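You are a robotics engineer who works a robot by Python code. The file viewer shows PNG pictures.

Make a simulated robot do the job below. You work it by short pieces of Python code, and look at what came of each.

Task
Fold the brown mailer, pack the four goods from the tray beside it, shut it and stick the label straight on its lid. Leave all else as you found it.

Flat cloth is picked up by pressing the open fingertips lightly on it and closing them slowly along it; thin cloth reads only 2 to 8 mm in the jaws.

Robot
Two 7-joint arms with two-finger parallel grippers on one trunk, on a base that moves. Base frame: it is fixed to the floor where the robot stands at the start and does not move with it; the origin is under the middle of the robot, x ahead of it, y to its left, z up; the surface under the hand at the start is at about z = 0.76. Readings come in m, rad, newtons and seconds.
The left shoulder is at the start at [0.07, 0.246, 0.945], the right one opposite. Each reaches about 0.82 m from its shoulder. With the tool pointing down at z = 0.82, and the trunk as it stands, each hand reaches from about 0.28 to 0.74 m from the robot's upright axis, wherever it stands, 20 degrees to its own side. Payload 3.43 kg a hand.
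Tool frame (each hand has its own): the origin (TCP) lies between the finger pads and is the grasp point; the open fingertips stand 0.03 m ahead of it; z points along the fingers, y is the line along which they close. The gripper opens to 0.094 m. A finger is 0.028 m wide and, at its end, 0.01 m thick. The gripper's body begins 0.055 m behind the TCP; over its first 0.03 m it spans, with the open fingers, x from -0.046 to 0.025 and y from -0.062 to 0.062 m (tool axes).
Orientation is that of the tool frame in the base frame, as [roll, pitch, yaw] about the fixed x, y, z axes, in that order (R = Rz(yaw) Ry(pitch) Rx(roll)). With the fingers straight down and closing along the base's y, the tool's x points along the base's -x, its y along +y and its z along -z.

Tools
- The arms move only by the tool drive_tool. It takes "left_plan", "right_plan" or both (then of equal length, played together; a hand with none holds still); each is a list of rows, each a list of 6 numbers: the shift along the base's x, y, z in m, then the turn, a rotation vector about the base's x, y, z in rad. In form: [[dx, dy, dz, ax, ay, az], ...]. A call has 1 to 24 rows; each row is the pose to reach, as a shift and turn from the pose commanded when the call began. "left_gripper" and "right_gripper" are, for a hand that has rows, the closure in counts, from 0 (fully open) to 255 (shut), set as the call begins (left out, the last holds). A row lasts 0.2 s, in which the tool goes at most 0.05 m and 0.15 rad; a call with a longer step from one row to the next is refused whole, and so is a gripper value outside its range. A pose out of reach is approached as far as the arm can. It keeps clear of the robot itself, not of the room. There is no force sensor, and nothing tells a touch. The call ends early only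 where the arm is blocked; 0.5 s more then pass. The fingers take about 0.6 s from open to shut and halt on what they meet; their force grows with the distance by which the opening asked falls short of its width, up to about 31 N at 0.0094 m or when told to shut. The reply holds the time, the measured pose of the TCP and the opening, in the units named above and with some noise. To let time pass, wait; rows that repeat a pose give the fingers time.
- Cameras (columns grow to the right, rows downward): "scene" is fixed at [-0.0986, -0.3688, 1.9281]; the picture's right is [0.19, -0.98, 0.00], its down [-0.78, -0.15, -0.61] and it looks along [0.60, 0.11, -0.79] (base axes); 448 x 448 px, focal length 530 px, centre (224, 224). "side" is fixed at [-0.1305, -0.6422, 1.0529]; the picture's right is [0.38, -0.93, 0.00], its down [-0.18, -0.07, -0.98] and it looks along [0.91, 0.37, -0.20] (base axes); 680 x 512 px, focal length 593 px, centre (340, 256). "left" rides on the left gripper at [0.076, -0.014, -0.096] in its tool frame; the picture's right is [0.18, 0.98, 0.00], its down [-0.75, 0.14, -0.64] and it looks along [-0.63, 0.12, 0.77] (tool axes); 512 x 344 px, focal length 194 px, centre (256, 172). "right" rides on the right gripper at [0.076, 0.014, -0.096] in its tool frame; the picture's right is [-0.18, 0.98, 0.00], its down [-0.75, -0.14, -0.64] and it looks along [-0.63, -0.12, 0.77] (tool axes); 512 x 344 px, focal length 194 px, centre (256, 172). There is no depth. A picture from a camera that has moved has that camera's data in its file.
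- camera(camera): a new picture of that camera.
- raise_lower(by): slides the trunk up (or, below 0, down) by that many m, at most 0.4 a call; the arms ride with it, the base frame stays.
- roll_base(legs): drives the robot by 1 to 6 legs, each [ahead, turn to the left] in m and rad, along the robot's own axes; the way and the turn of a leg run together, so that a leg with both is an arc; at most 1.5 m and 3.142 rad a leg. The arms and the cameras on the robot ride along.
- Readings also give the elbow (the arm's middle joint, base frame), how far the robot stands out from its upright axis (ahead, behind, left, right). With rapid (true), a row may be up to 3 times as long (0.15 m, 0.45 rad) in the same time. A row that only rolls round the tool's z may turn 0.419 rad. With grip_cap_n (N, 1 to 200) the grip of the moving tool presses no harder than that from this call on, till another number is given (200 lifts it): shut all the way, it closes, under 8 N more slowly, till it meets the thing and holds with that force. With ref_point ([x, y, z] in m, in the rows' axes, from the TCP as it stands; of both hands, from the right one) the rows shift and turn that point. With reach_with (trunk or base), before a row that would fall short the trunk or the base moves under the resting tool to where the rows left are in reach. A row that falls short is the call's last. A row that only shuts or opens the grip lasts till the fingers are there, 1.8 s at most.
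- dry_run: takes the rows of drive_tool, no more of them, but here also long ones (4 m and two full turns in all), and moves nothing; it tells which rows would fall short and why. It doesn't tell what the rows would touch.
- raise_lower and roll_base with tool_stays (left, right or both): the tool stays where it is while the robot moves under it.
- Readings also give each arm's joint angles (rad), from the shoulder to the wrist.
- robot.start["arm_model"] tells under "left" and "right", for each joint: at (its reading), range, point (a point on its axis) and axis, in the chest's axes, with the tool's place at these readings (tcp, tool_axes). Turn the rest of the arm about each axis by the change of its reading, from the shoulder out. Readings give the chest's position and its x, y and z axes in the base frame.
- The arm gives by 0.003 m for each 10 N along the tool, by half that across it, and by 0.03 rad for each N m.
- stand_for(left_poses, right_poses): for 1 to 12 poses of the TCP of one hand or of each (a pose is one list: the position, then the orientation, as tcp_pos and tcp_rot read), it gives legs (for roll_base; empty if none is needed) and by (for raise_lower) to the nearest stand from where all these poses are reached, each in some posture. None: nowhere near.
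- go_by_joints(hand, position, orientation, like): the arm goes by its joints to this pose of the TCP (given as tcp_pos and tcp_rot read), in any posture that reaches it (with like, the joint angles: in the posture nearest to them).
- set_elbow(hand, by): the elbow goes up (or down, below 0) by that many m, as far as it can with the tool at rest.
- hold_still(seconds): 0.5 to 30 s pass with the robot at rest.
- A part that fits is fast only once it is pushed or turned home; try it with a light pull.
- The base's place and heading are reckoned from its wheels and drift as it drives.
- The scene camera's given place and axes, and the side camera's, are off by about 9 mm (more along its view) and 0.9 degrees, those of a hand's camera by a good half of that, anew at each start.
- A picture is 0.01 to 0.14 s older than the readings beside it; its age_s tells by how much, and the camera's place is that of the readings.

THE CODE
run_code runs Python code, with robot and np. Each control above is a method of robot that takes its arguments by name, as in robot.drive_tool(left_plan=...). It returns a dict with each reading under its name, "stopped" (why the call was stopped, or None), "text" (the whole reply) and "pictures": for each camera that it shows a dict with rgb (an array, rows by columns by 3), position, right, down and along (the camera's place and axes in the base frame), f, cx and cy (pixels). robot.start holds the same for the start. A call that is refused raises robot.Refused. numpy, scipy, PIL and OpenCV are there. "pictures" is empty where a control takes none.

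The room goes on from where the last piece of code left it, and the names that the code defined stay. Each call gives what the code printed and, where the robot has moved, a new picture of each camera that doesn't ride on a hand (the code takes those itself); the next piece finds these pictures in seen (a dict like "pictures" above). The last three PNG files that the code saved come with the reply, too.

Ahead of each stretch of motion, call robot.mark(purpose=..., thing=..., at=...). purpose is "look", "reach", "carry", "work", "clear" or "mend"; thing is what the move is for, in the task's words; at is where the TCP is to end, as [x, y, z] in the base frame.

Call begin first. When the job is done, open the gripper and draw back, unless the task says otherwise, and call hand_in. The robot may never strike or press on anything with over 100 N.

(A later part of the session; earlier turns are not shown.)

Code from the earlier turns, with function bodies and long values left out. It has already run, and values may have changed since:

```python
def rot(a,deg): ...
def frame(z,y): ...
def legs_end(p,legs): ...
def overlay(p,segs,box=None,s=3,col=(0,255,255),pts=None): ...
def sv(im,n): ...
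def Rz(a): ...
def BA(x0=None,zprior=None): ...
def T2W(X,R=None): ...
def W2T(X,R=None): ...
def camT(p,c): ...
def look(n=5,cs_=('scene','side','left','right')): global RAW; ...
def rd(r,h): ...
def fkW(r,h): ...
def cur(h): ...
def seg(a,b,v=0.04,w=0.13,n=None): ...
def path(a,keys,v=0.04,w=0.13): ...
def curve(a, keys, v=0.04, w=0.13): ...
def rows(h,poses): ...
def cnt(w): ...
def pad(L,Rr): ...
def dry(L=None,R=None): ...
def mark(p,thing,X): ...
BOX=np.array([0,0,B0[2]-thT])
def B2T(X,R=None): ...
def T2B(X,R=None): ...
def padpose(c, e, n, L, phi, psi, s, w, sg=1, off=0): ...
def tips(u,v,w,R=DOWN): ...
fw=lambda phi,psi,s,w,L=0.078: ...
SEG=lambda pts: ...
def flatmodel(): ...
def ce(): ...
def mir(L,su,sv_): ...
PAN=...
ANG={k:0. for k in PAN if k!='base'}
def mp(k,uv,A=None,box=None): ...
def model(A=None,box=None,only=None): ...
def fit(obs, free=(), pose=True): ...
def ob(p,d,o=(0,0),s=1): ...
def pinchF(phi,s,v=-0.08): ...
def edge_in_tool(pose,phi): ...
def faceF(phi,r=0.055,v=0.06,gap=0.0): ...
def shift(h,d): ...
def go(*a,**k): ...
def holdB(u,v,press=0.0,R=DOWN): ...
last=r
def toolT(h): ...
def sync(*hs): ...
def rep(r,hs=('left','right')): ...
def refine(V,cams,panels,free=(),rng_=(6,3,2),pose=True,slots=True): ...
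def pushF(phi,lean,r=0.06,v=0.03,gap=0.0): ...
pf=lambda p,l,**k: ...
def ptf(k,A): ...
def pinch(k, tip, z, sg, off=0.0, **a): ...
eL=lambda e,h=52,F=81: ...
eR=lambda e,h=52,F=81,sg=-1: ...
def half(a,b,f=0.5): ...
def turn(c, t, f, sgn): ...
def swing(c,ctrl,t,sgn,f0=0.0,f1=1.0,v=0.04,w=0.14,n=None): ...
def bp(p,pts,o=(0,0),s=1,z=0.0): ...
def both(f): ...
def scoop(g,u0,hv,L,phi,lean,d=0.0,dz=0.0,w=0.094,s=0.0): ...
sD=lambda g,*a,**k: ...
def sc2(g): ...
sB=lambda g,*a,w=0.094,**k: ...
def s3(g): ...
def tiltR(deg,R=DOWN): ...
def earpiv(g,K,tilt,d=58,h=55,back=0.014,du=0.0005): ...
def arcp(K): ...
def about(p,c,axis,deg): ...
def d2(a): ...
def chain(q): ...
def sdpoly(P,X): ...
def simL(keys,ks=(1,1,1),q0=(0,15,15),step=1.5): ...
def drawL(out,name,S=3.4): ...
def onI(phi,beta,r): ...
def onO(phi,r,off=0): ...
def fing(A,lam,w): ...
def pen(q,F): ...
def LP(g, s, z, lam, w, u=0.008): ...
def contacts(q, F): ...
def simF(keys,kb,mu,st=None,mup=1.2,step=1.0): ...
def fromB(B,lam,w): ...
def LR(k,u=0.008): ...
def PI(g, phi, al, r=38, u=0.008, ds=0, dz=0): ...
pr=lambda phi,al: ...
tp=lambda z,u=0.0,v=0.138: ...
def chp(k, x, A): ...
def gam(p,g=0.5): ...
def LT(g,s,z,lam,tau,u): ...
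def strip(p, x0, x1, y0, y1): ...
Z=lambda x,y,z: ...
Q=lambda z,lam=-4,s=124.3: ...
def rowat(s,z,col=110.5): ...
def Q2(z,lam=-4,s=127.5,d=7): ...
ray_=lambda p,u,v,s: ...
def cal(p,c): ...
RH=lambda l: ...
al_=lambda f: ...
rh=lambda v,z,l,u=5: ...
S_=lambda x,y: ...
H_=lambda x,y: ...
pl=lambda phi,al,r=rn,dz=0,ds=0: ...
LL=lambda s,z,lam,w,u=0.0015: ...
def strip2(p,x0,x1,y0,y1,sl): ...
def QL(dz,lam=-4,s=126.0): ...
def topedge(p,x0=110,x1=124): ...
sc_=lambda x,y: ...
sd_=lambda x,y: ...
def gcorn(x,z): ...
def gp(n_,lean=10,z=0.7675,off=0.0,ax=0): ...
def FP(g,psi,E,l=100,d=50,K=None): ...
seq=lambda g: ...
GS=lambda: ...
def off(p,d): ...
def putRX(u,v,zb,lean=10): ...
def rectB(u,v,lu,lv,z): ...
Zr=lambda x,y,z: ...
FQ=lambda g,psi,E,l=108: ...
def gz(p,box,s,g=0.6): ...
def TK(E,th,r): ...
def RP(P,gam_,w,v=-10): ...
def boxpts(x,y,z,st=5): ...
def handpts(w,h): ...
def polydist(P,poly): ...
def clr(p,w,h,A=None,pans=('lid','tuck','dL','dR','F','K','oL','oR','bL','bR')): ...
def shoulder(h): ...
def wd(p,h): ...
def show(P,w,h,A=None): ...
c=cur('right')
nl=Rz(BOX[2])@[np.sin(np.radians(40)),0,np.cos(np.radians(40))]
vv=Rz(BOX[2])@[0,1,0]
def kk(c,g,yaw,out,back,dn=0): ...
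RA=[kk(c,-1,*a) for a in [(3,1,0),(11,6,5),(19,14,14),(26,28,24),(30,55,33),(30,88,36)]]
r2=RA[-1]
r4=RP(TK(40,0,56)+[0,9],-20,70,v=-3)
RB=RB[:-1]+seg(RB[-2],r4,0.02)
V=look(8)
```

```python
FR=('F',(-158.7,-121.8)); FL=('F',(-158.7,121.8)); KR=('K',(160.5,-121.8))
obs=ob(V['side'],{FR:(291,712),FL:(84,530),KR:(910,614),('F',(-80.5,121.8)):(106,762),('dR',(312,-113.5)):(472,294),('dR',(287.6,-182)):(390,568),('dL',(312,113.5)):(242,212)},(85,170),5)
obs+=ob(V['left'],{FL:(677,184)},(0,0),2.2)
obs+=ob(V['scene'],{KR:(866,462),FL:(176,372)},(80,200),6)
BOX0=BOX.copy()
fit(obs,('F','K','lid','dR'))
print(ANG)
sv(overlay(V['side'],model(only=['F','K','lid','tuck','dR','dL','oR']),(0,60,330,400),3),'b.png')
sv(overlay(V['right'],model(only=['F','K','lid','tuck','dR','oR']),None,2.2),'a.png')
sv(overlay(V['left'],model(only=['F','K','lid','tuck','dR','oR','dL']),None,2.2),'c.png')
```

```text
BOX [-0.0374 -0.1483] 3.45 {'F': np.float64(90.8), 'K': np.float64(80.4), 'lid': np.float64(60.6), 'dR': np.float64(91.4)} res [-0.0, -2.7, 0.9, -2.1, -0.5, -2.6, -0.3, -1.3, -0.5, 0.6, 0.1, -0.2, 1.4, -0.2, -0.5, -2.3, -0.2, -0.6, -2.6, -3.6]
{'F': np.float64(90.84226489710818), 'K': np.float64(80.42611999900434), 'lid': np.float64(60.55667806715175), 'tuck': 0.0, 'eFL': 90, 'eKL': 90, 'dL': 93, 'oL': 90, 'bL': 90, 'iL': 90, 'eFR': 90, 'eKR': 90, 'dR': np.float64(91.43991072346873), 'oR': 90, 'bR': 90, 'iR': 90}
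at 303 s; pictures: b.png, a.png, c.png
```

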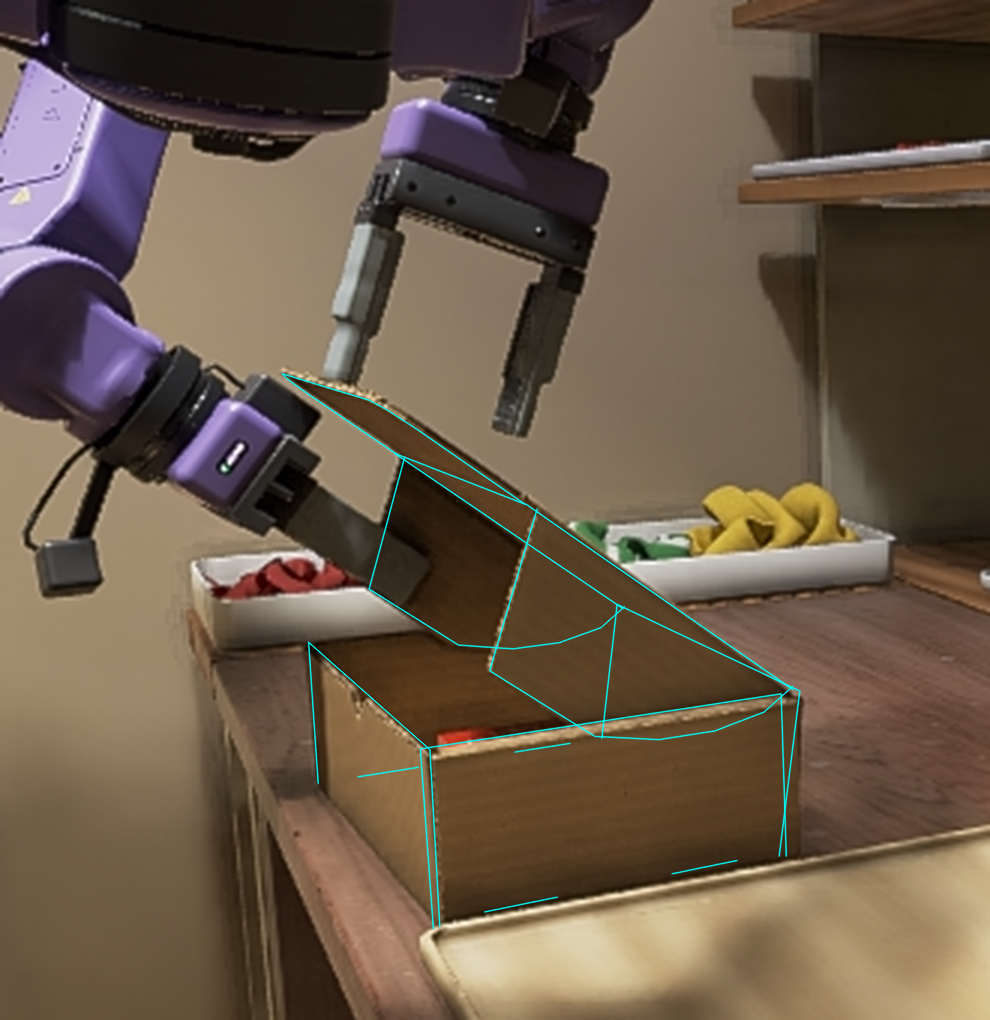

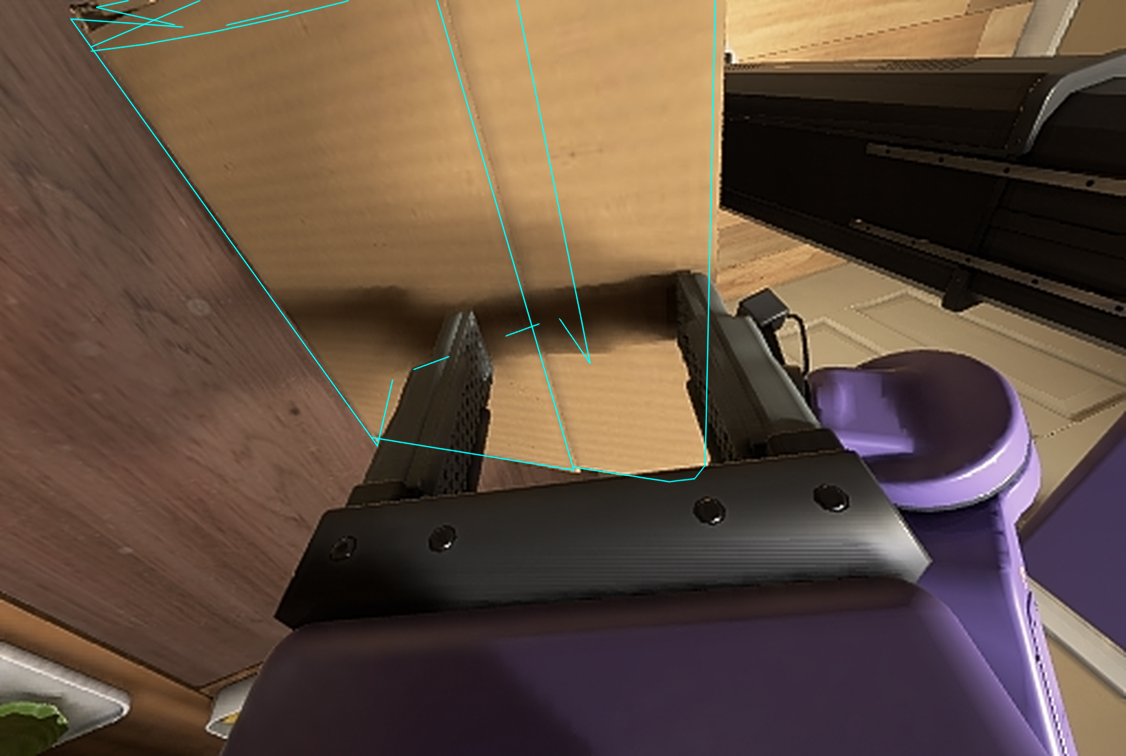

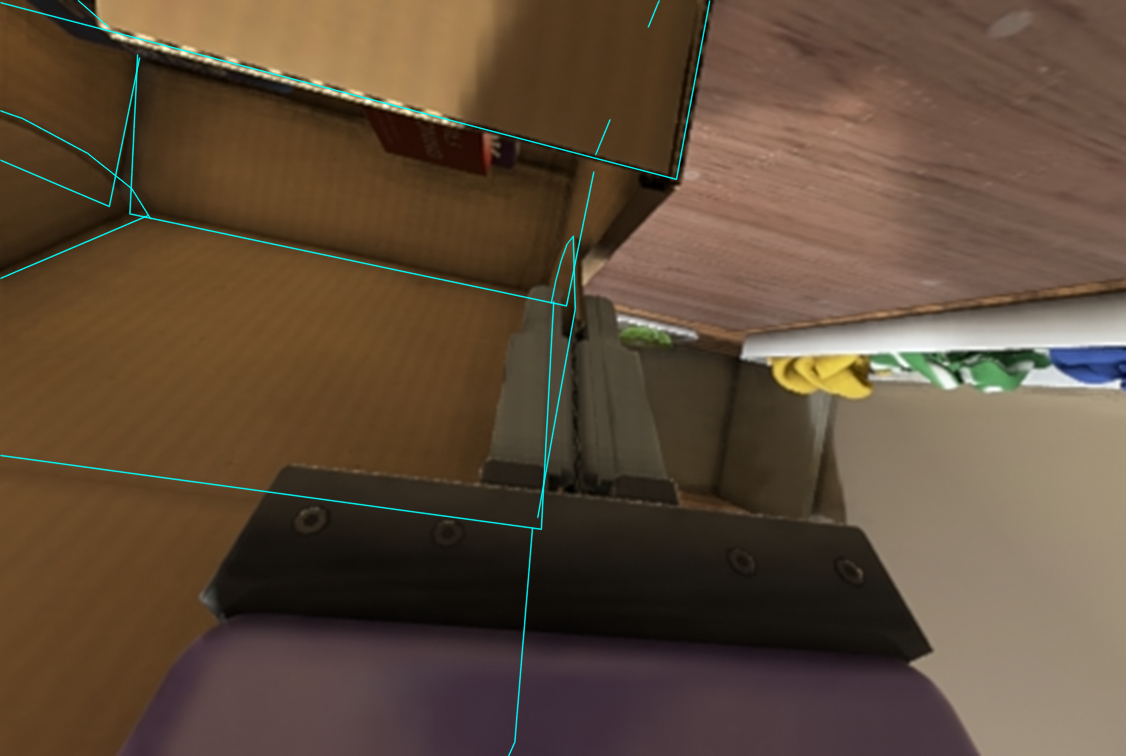

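```python
BOX[:]=[-0.0345,-0.149,np.radians(3.0)]; ANG.update(F=88,K=84.5,lid=180-84.5-40,dL=90,dR=90)
HK=np.array([80.5+80*np.cos(np.radians(84.5)),-1.25+80*np.sin(np.radians(84.5))]); print(HK)
sv(overlay(V['right'],model(only=['F','K','lid','tuck','dR','oR']),None,2.2),'a.png')
sv(overlay(V['left'],model(only=['F','K','lid','tuck','dR','oR','dL']),None,2.2),'c.png')
LH=lambda l:frame([0,-np.sin(np.radians(l)),-np.cos(np.radians(l))],[1,0,0])
c=cur('left')
LA=[kk(c,1,*a) for a in [(0,0,2),(2,3,14),(8,10,28),(14,28,40),(16,58,46)]]
l2=LA[-1]; wl=36
l4=off(tips((HK[0]+1.5+10+wl/2)/1000,0.040,0.069,LH(22)),(2.5,0,0))
LB=curve(l2,[(B2T([-0.085,0.25,0.17]),half(l2,l4,0.2)),(B2T([0.09,0.24,0.18]),half(l2,l4,0.8)),(l4[0]+[0.075,0.075,0.04],l4[1]),(l4[0]+[0.03,0.0,0.003],l4[1]),l4],0.042,0.14)
LB=LB[:-1]+seg(LB[-2],l4,0.012)
show(LA+LB,[22]+[wl]*(len(LA+LB)-1),'left')
dry(LA+LB,None)
```

```text
[88.1676602  78.38169587]
1 [-50. 111. 127.] [ 0.77 -0.01 -0.64] [-0.64 -0.04 -0.76] wd 0.384 (np.float64(1.1), 'body', 'tuck')
2 [-59. 114. 135.] [ 0.77 -0.05 -0.64] [-0.64 -0.04 -0.76] wd 0.369 (np.float64(1.0), 'body', 'tuck')
3 [-70. 121. 144.] [ 0.76 -0.15 -0.64] [-0.65 -0.04 -0.76] wd 0.341 (np.float64(11.3), 'f-', 'dL')
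4 [-79. 139. 152.] [ 0.74 -0.25 -0.62] [-0.65 -0.04 -0.76] wd 0.31 (np.float64(10.2), 'f-', 'dL')
5 [-83. 169. 156.] [ 0.73 -0.29 -0.62] [-0.65 -0.04 -0.76] wd 0.285 (np.float64(28.4), 'f-', 'dL')
6 [-76. 193. 160.] [ 0.69 -0.34 -0.64] [-0.66  0.08 -0.75] wd 0.271 (np.float64(45.5), 'f-', 'dL')
7 [-61. 205. 163.] [ 0.63 -0.39 -0.67] [-0.66  0.19 -0.73] wd 0.276 (np.float64(53.0), 'f-', 'dL')
8 [-43. 212. 165.] [ 0.57 -0.43 -0.7 ] [-0.64  0.3  -0.71] wd 0.291 (np.float64(57.5), 'f-', 'dL')
9 [-22. 214. 165.] [ 0.51 -0.46 -0.73] [-0.6   0.41 -0.68] wd 0.313 (np.float64(58.2), 'f-', 'lid')
10 [  1. 213. 165.] [ 0.44 -0.48 -0.76] [-0.56  0.52 -0.65] wd 0.342 (np.float64(56.5), 'f-', 'lid')
11 [ 24. 208. 163.] [ 0.37 -0.49 -0.79] [-0.5   0.61 -0.62] wd 0.375 (np.float64(53.5), 'f-', 'lid')
12 [ 49. 199. 160.] [ 0.3  -0.49 -0.82] [-0.43  0.7  -0.58] wd 0.411 (np.float64(49.4), 'f-', 'lid')
13 [ 75. 186. 156.] [ 0.23 -0.48 -0.84] [-0.35  0.77 -0.53] wd 0.451 (np.float64(44.8), 'f-', 'lid')
14 [101. 168. 149.] [ 0.16 -0.46 -0.87] [-0.26  0.83 -0.49] wd 0.493 (np.float64(40.3), 'f-', 'dL')
15 [126. 142. 139.] [ 0.1  -0.44 -0.89] [-0.16  0.88 -0.45] wd 0.538 (np.float64(31.8), 'f-', 'K')
16 [143. 110. 126.] [ 0.04 -0.41 -0.91] [-0.08  0.91 -0.41] wd 0.578 (np.float64(30.2), 'f-', 'dL')
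17 [145.  74. 110.] [ 0.01 -0.38 -0.92] [-0.02  0.92 -0.38] wd 0.604 (np.float64(28.7), 'f-', 'lid')
18 [139.  69. 107.] [ 0.01 -0.38 -0.92] [-0.01  0.92 -0.38] wd 0.602 (np.float64(22.4), 'f-', 'lid')
19 [133.  63. 103.] [ 0.   -0.38 -0.93] [-0.01  0.93 -0.38] wd 0.6 (np.float64(16.1), 'f-', 'lid')
20 [126.  57. 100.] [ 0.   -0.38 -0.93] [-0.    0.93 -0.38] wd 0.599 (np.float64(9.8), 'f-', 'lid')
21 [120.  51.  97.] [ 0.   -0.37 -0.93] [ 0.    0.93 -0.37] wd 0.597 (np.float64(3.6), 'f-', 'lid')
21 rows: every row is in reach
at 303 s; pictures: scene, side, a.png, c.png
```

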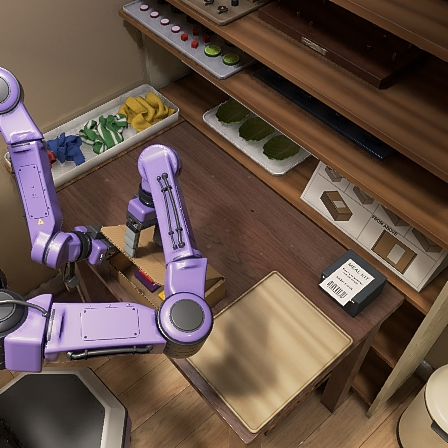

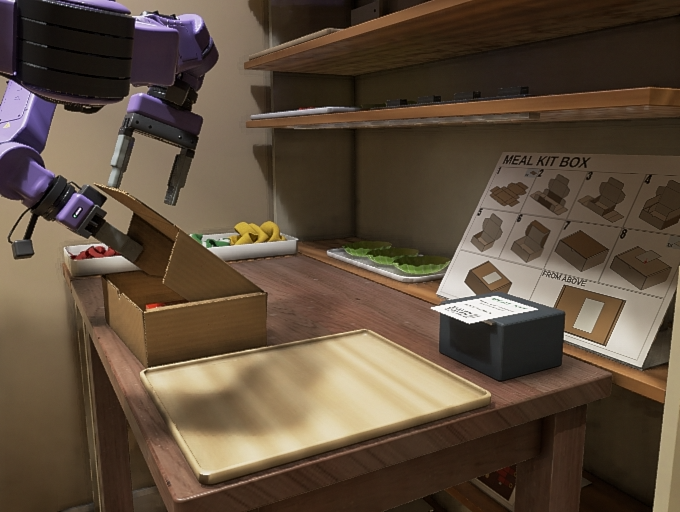

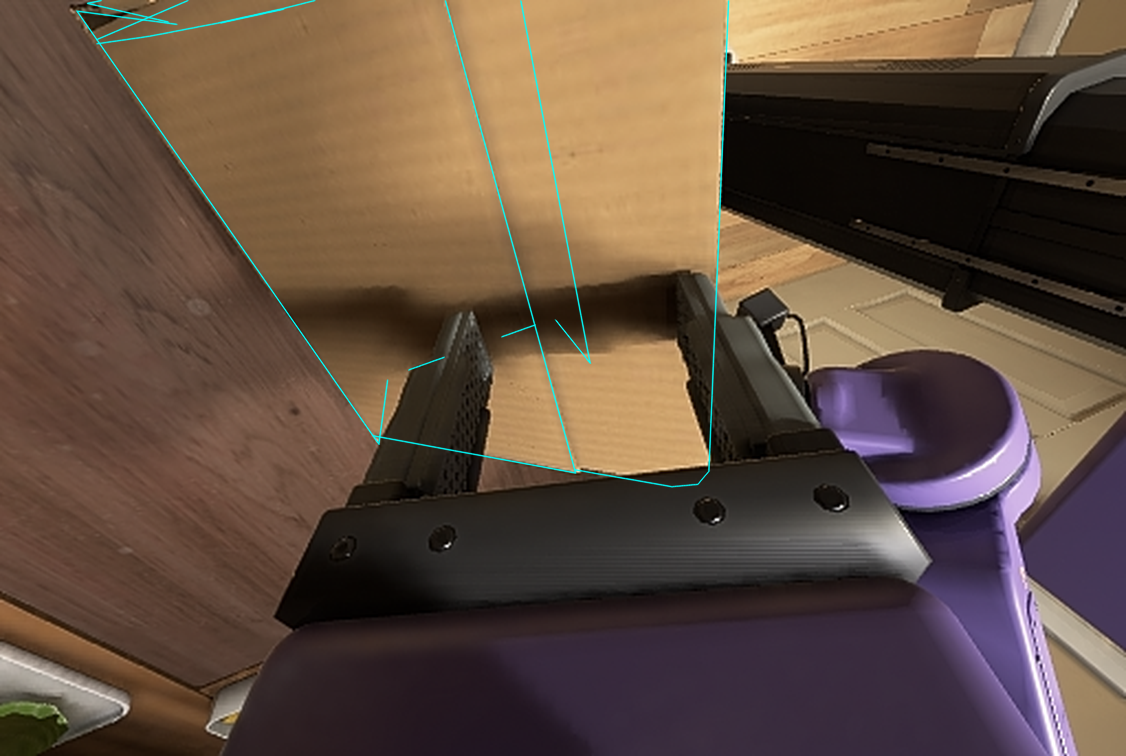

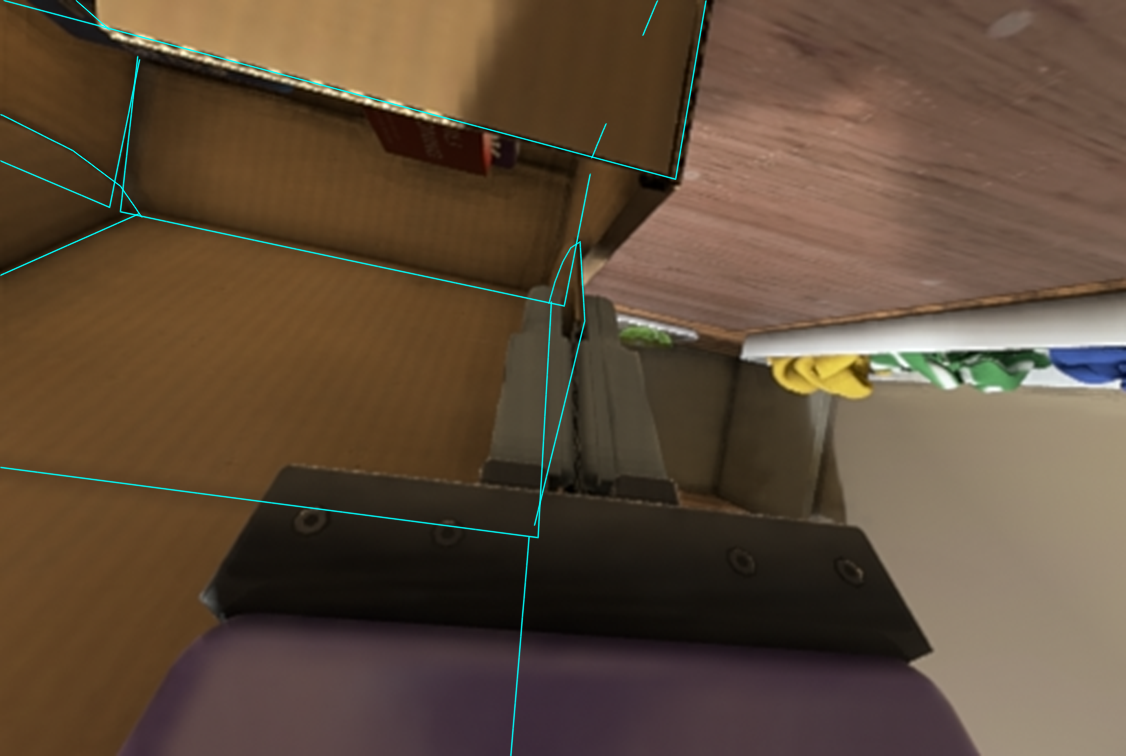

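```python
mark('reach','mailer back wall (steady the box)',l4[0])
go(LA+LB,None,lw=wl/1000,grip_cap_n=200)
V=look(6)
sv(overlay(V['side'],model(only=['F','K','lid','tuck','dR','oR']),(0,60,330,400),3),'b.png')
sv(overlay(V['right'],model(only=['F','K','lid','tuck','dR','oR']),None,2.2),'a.png')
sv(overlay(V['left'],model(only=['K','lid','tuck','oL','dL']),None,2.2),'c.png')
```

```text
t 309.2 chest z 1.1958
left: B[116.2  51.6  97.1] err[-4.   0.3  0.3] rd[-2.4 -0.8  0.9] deg[-0.4 -0.   0.5] w=0.036 q=[1.49, -0.07, 1.09, 0.84, -0.71, -1.03, -0.58] elb=[-0.16  0.19  1.16]
right: B[-32.1  -1.  237.9] err[-0.6  2.3 -2.6] rd[-0.6  2.1 -2.9] deg[-0.2 -0.3  0.4] w=0.07 q=[1.24, 0.72, 1.92, 1.82, -0.52, -2.45, 0.52] elb=[-0.18 -0.43  1.13]
at 309 s; pictures: scene, side, b.png, a.png, c.png
```

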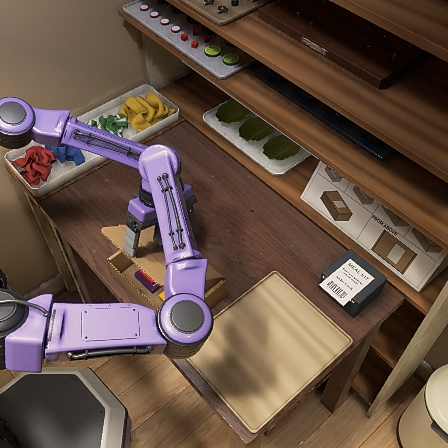

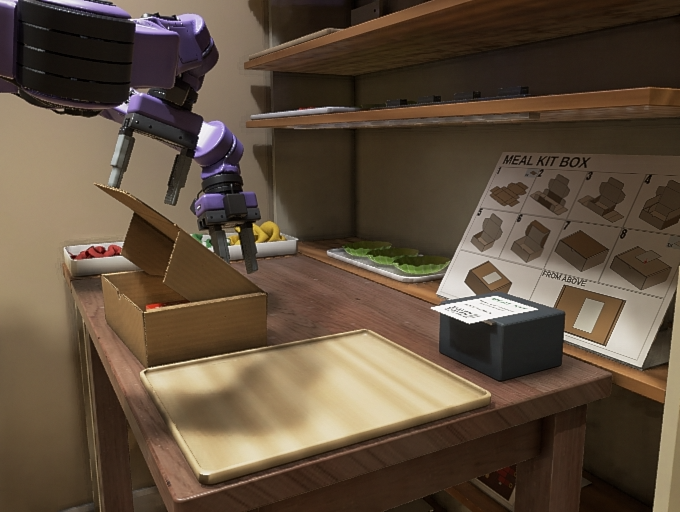

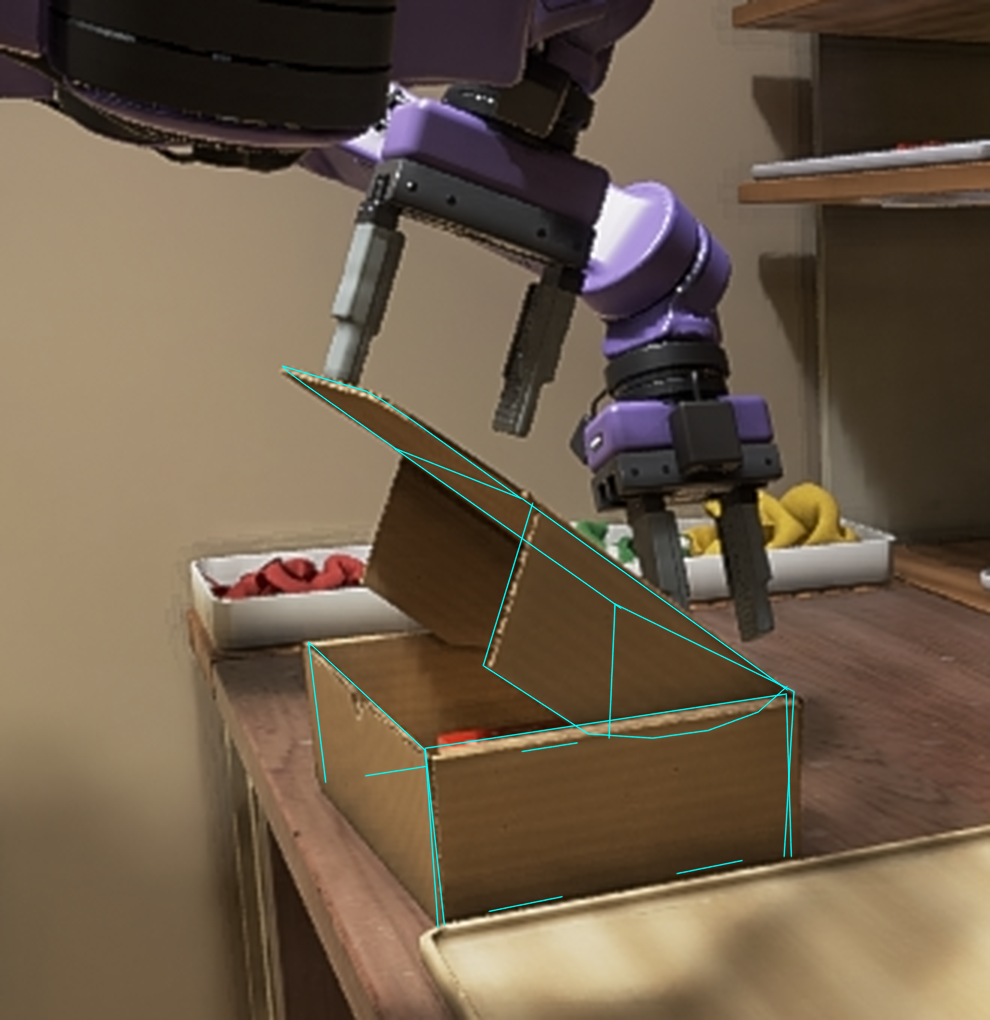

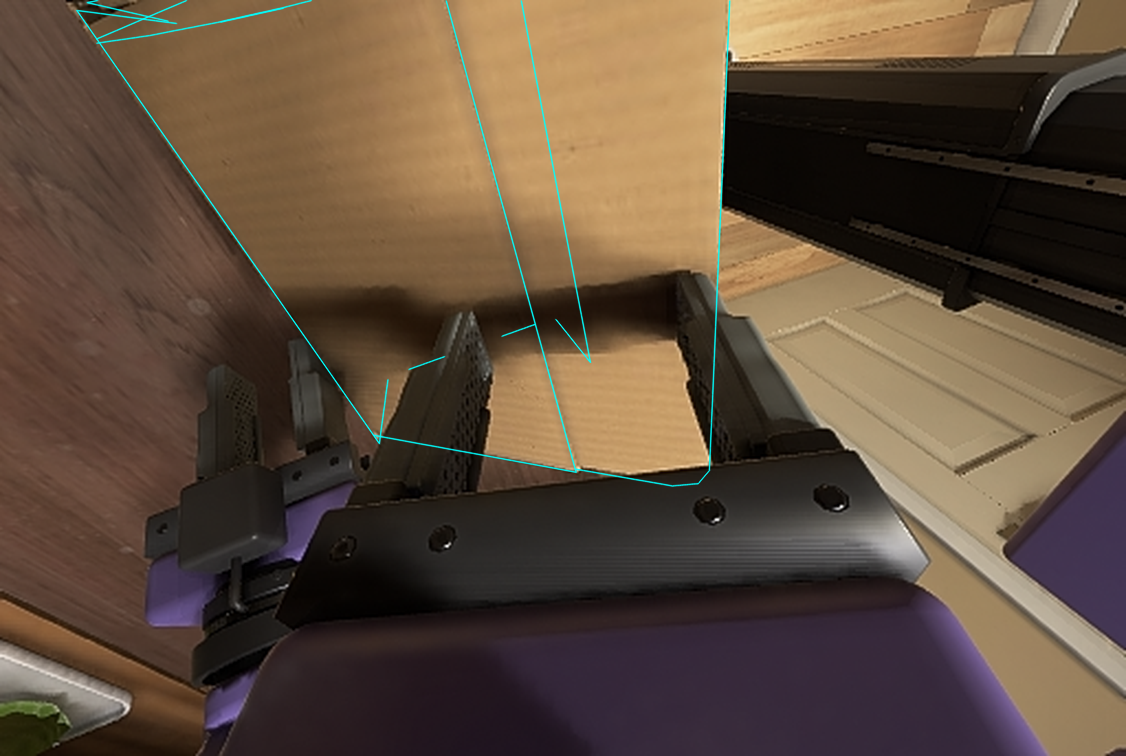

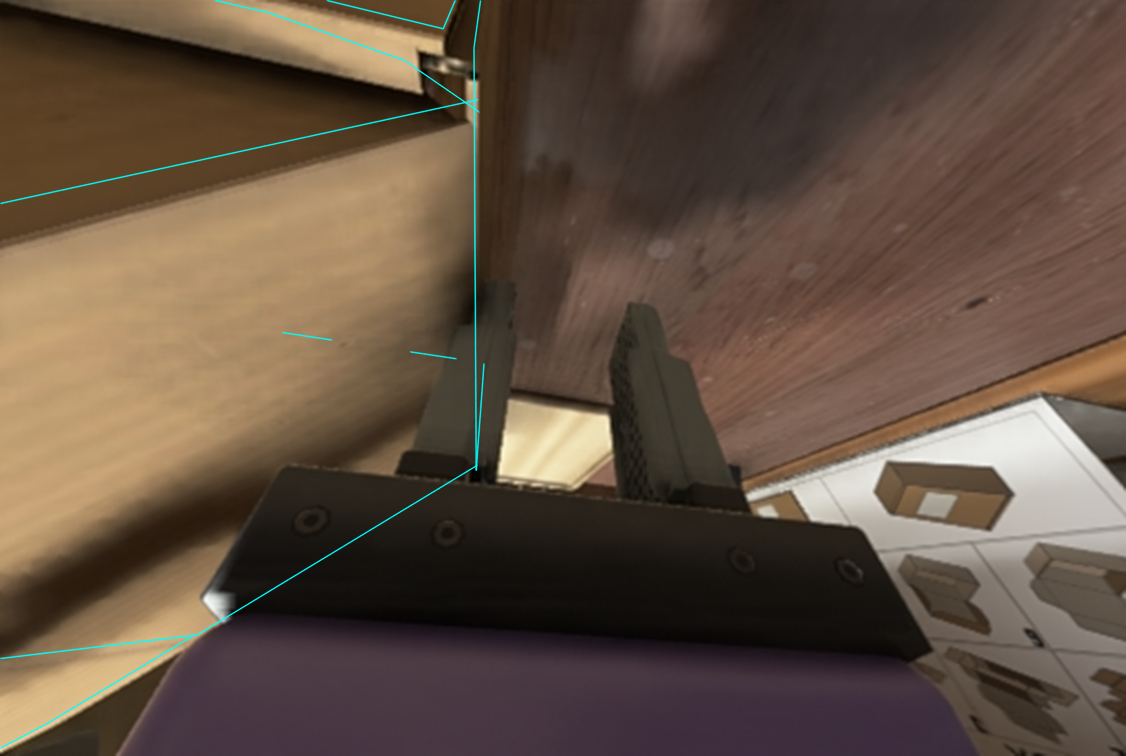

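```python
keys=[(40,8,55,-20),(40,20,54,-19),(40,32,53,-16),(40,45,51,-12),(39.5,58,50,-7),(39,70,49,-2),(38,82,48,3),(37,93,47,8),(36,103,46,12),(35,110,46,15)]
CR=(0.6,-2,2.5)
RC=[off(RP(TK(E,th,r),g,70,v=0),CR) for E,th,r,g in keys]
for (E,th,r,g),p in zip(keys,RC):
    A=dict(ANG); A.update(lid=180-84.5-E,tuck=th); print(E,th,(T2B(p[0])*1000).round(0),wd(p,'right'),clr(off(p,-np.array(CR)),70,'right',A,('lid','F')),clr(off(p,-np.array(CR)),70,'right',A,('tuck',)))
dry(None,RC)
mark('work','tuck flap of the mailer lid (fold it in)',RC[-1][0])
go(None,RC[:5])
ANG.update(lid=180-84.5-39.5,tuck=58)
V=look(6)
sv(overlay(V['side'],model(only=['F','K','lid','tuck','dR','oR']),(0,60,330,400),3),'b.png')
sv(overlay(V['right'],model(only=['F','K','lid','tuck','dR','oR']),None,2.2),'a.png')
```

```text
40 8 [-35.  -2. 227.] 0.43 (np.float64(16.3), 'f-', 'lid') (np.float64(-1.1), 'f+', 'tuck')
40 20 [-39.  -2. 217.] 0.423 (np.float64(6.6), 'f-', 'lid') (np.float64(-0.2), 'f+', 'tuck')
40 32 [-42.  -2. 208.] 0.412 (np.float64(0.4), 'f-', 'lid') (np.float64(-0.0), 'f+', 'tuck')
40 45 [-42.  -2. 199.] 0.401 (np.float64(-0.9), 'f-', 'lid') (np.float64(-0.0), 'f+', 'tuck')
39.5 58 [-41.  -2. 190.] 0.386 (np.float64(-1.2), 'f-', 'lid') (np.float64(-0.0), 'f+', 'tuck')
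39 70 [-39.  -2. 183.] 0.374 (np.float64(-1.0), 'f-', 'lid') (np.float64(-0.0), 'f+', 'tuck')
38 82 [-36.  -2. 176.] 0.362 (np.float64(-0.9), 'f-', 'lid') (np.float64(-0.0), 'f+', 'tuck')
37 93 [-32.  -2. 171.] 0.352 (np.float64(2.6), 'f-', 'lid') (np.float64(-0.0), 'f+', 'tuck')
36 103 [-28.  -2. 167.] 0.345 (np.float64(7.2), 'f-', 'lid') (np.float64(-0.0), 'f+', 'tuck')
35 110 [-25.  -2. 164.] 0.339 (np.float64(10.4), 'f-', 'lid') (np.float64(-0.0), 'f+', 'tuck')
10 rows: every row is in reach
t 310.7 chest z 1.1949
left: B[116.1  52.   96.8] err[-4.1  0.6  0. ] rd[-2.3 -0.5  0.5] deg[-0.4  0.   0.5] w=0.0362 q=[1.48, -0.07, 1.13, 0.84, -0.75, -1.05, -0.56] elb=[-0.16  0.19  1.15]
right: B[-42.6  -2.6 188.4] err[-1.4 -0.7 -1.6] rd[-0.8 -0.1 -0.7] deg[-0.1  0.  -0.1] w=0.0701 q=[0.98, 0.77, 2.04, 2.01, -0.96, -2.32, 0.43] elb=[-0.21 -0.44  1.08]
at 311 s; pictures: scene, side, b.png, a.png
```

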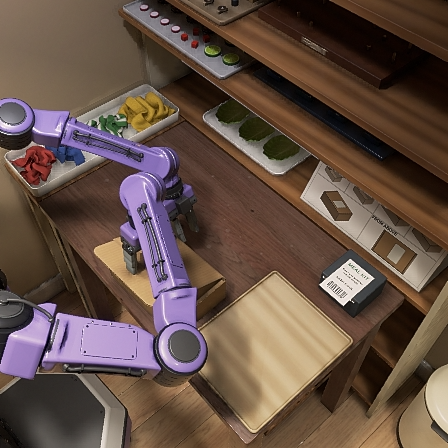

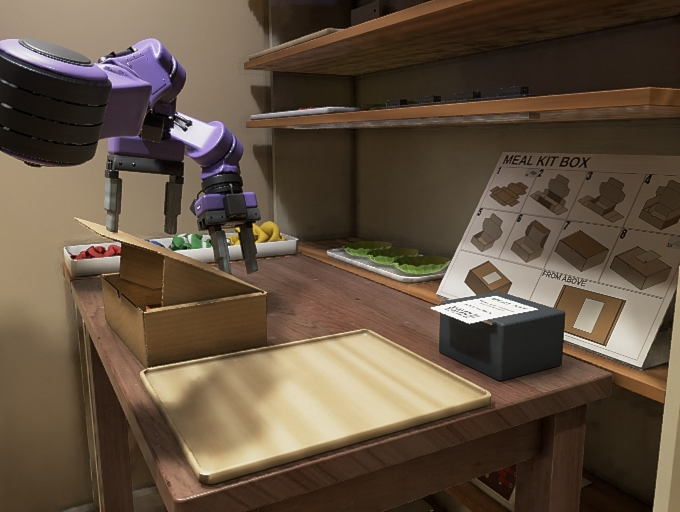

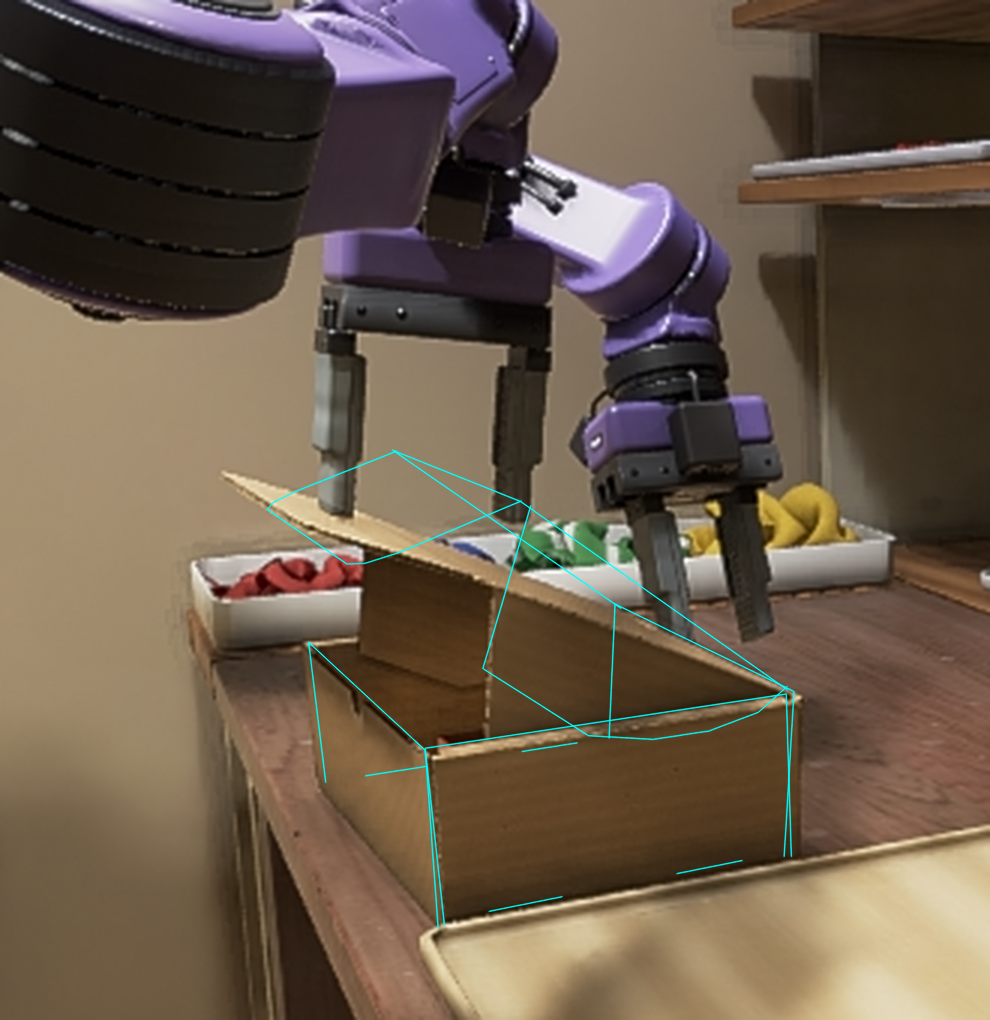

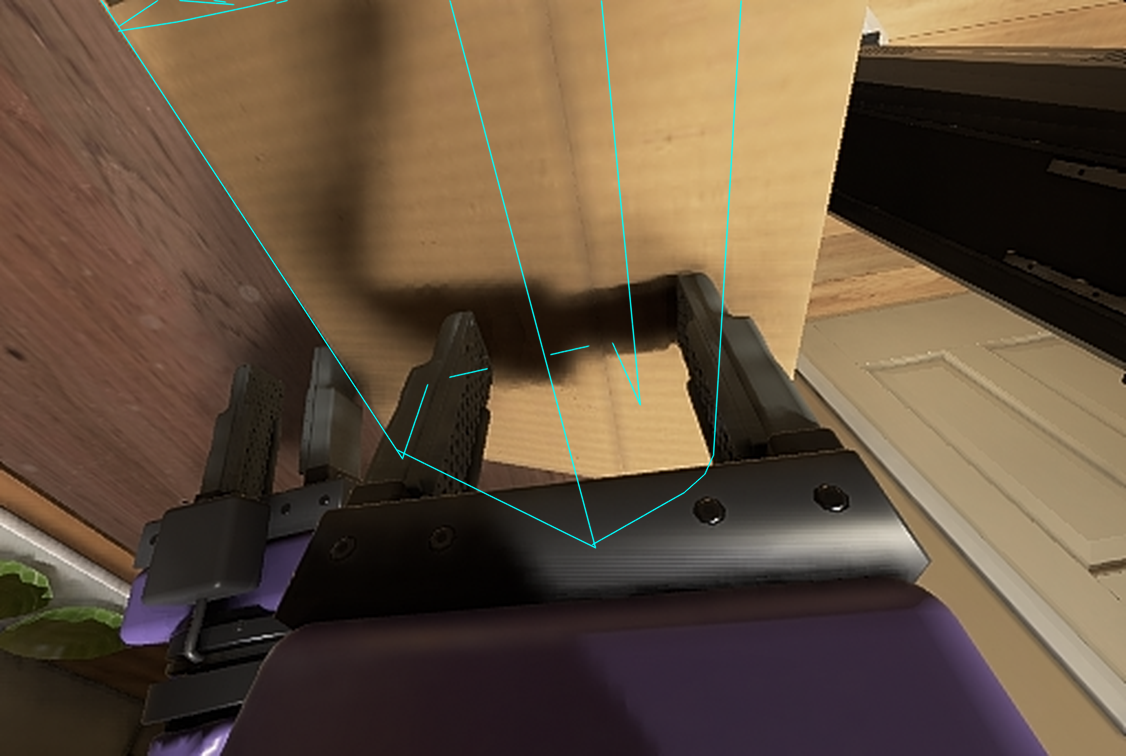

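```python
V=look(8)
sv(gz(V['side'],(65,190,285,380),5,0.7),'a.png')
ANG.update(lid=180-84.5-24,tuck=3)
sv(overlay(V['side'],model(only=['F','K','lid','tuck','dR','dL','oR']),(65,190,285,380),5),'b.png')
sv(overlay(V['right'],model(only=['F','K','lid','tuck','dR','oR']),None,2.2),'c.png')
```

```text
at 311 s; pictures: a.png, b.png, c.png
```

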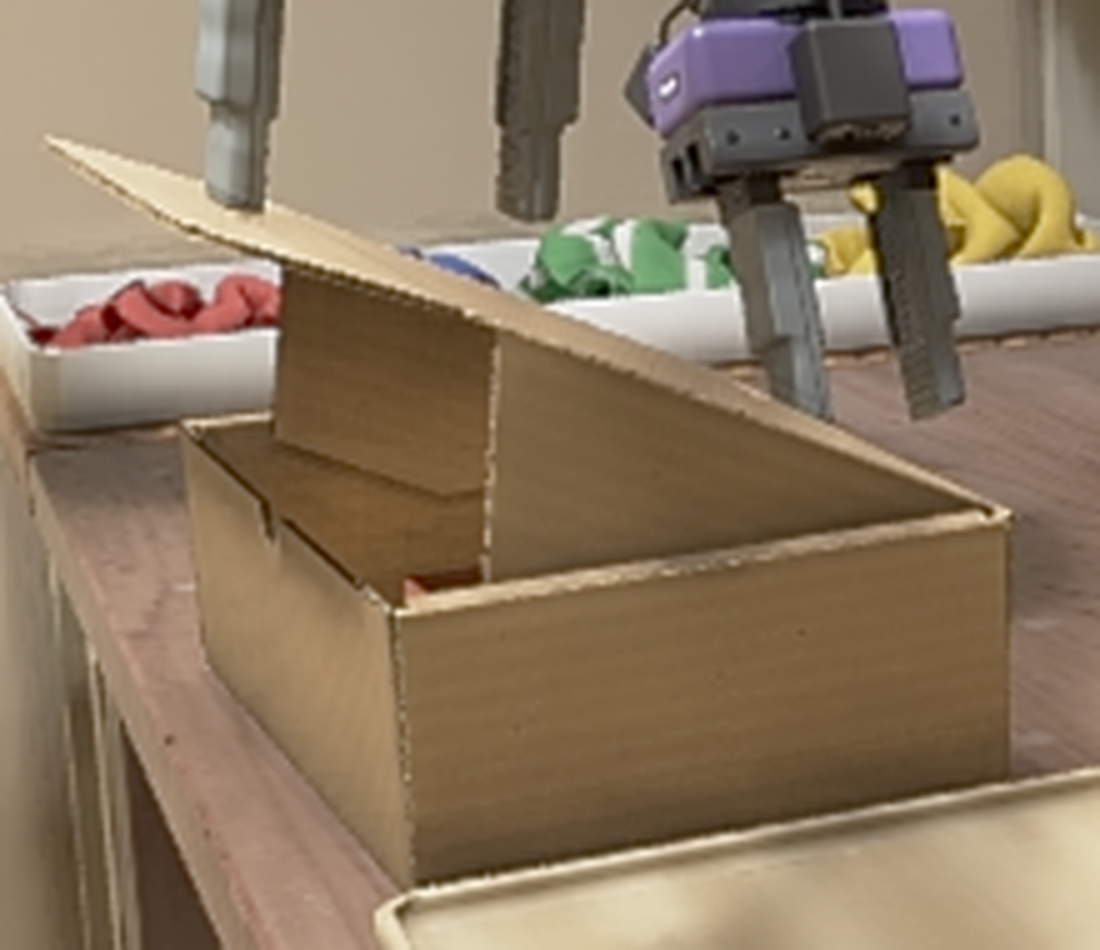

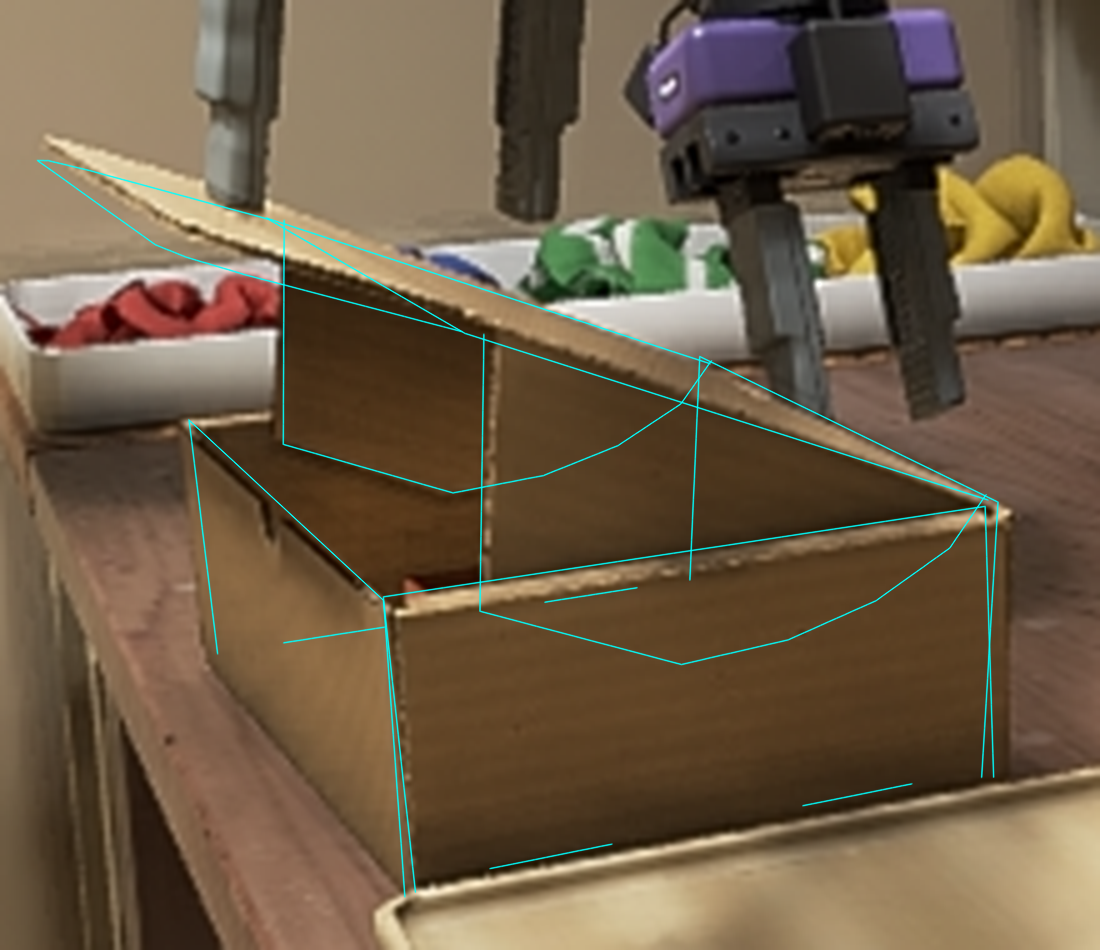

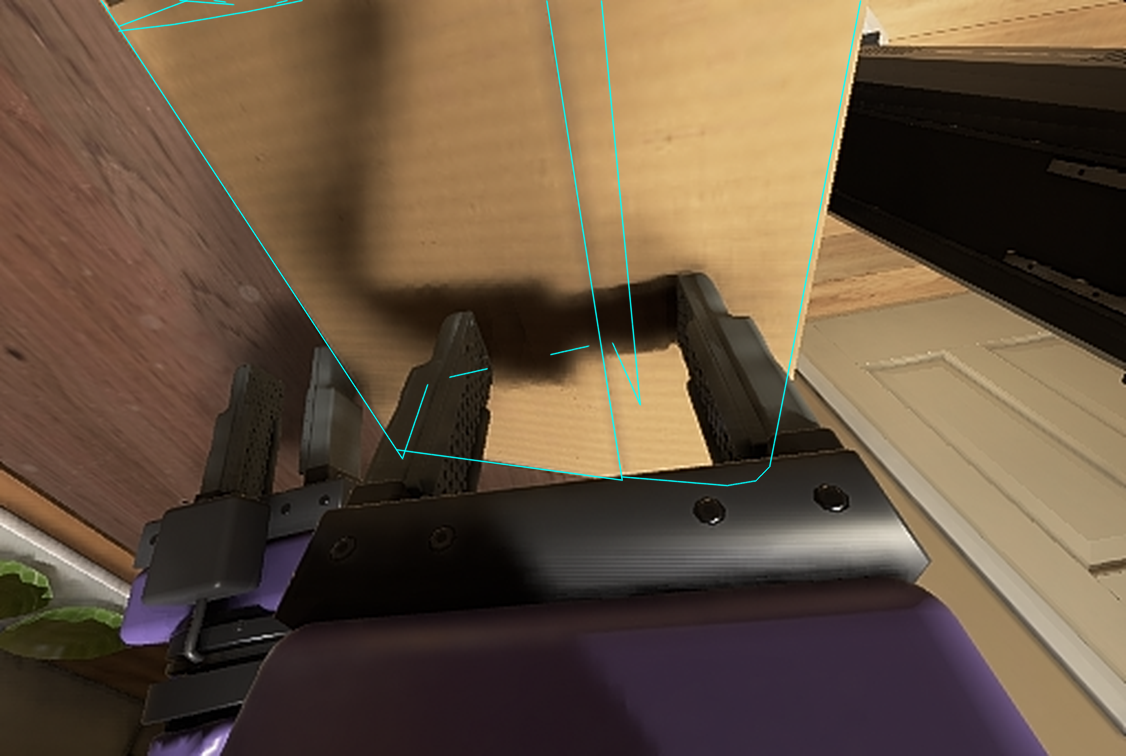

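```python
BOX[:]=[-0.0338,-0.1495,np.radians(3.6)]; ANG.update(lid=180-84.5-26,tuck=2.5)
c=cur('right'); CR=(1.0,0,1.8)
h1=off(RP((-131,179),-13,94,v=0),CR)
P1=[off(RP(P,g,w,v=0),CR) for P,g,w in [((-92,175),-8,80),((-108,187),-10,90),((-126,189),-12,94),((-132,183),-13,94)]]+[h1]
show(P1,[80,90,94,94,94],'right')
mark('mend','tuck flap of the mailer lid (take it by its free edge)',h1[0])
go(None,P1,rw=0.094)
V=look(8)
sv(overlay(V['side'],model(only=['F','K','lid','tuck','dR','dL','oR']),(45,170,285,380),4.5),'b.png')
sv(overlay(V['right'],model(only=['F','K','lid','tuck','dR','oR']),None,2.2),'c.png')
```

```text
1 [-47.  -0. 201.] [-0.14 -0.   -0.99] [ 0. -1.  0.] wd 0.383 (np.float64(9.3), 'f+', 'tuck')
2 [-57.  -0. 211.] [-0.17 -0.   -0.98] [ 0. -1.  0.] wd 0.379 (np.float64(14.6), 'f+', 'tuck')
3 [-73.  -0. 210.] [-0.21 -0.   -0.98] [ 0. -1.  0.] wd 0.37 (np.float64(15.4), 'f+', 'tuck')
4 [-78.  -0. 203.] [-0.22  0.   -0.97] [ 0. -1.  0.] wd 0.369 (np.float64(13.6), 'f+', 'tuck')
5 [-77.  -0. 199.] [-0.22  0.   -0.97] [ 0. -1.  0.] wd 0.37 (np.float64(10.4), 'f+', 'tuck')
t 312.1 chest z 1.1967
left: B[115.7  51.   96.8] err[-4.3  0.4 -0. ] rd[-2.5 -0.8  0.6] deg[-0.4  0.   0.5] w=0.0362 q=[1.47, -0.07, 1.13, 0.84, -0.75, -1.05, -0.56] elb=[-0.16  0.19  1.15]
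right: B[-80.2  -1.6 196.7] err[-2.7 -1.7 -2.8] rd[-2.5 -2.  -2.2] deg[-0.1 -0.4  0.2] w=0.0939 q=[1.03, 0.81, 1.99, 2.09, -0.82, -2.33, 0.5] elb=[-0.21 -0.45  1.1 ]
at 312 s; pictures: scene, side, b.png, c.png
```

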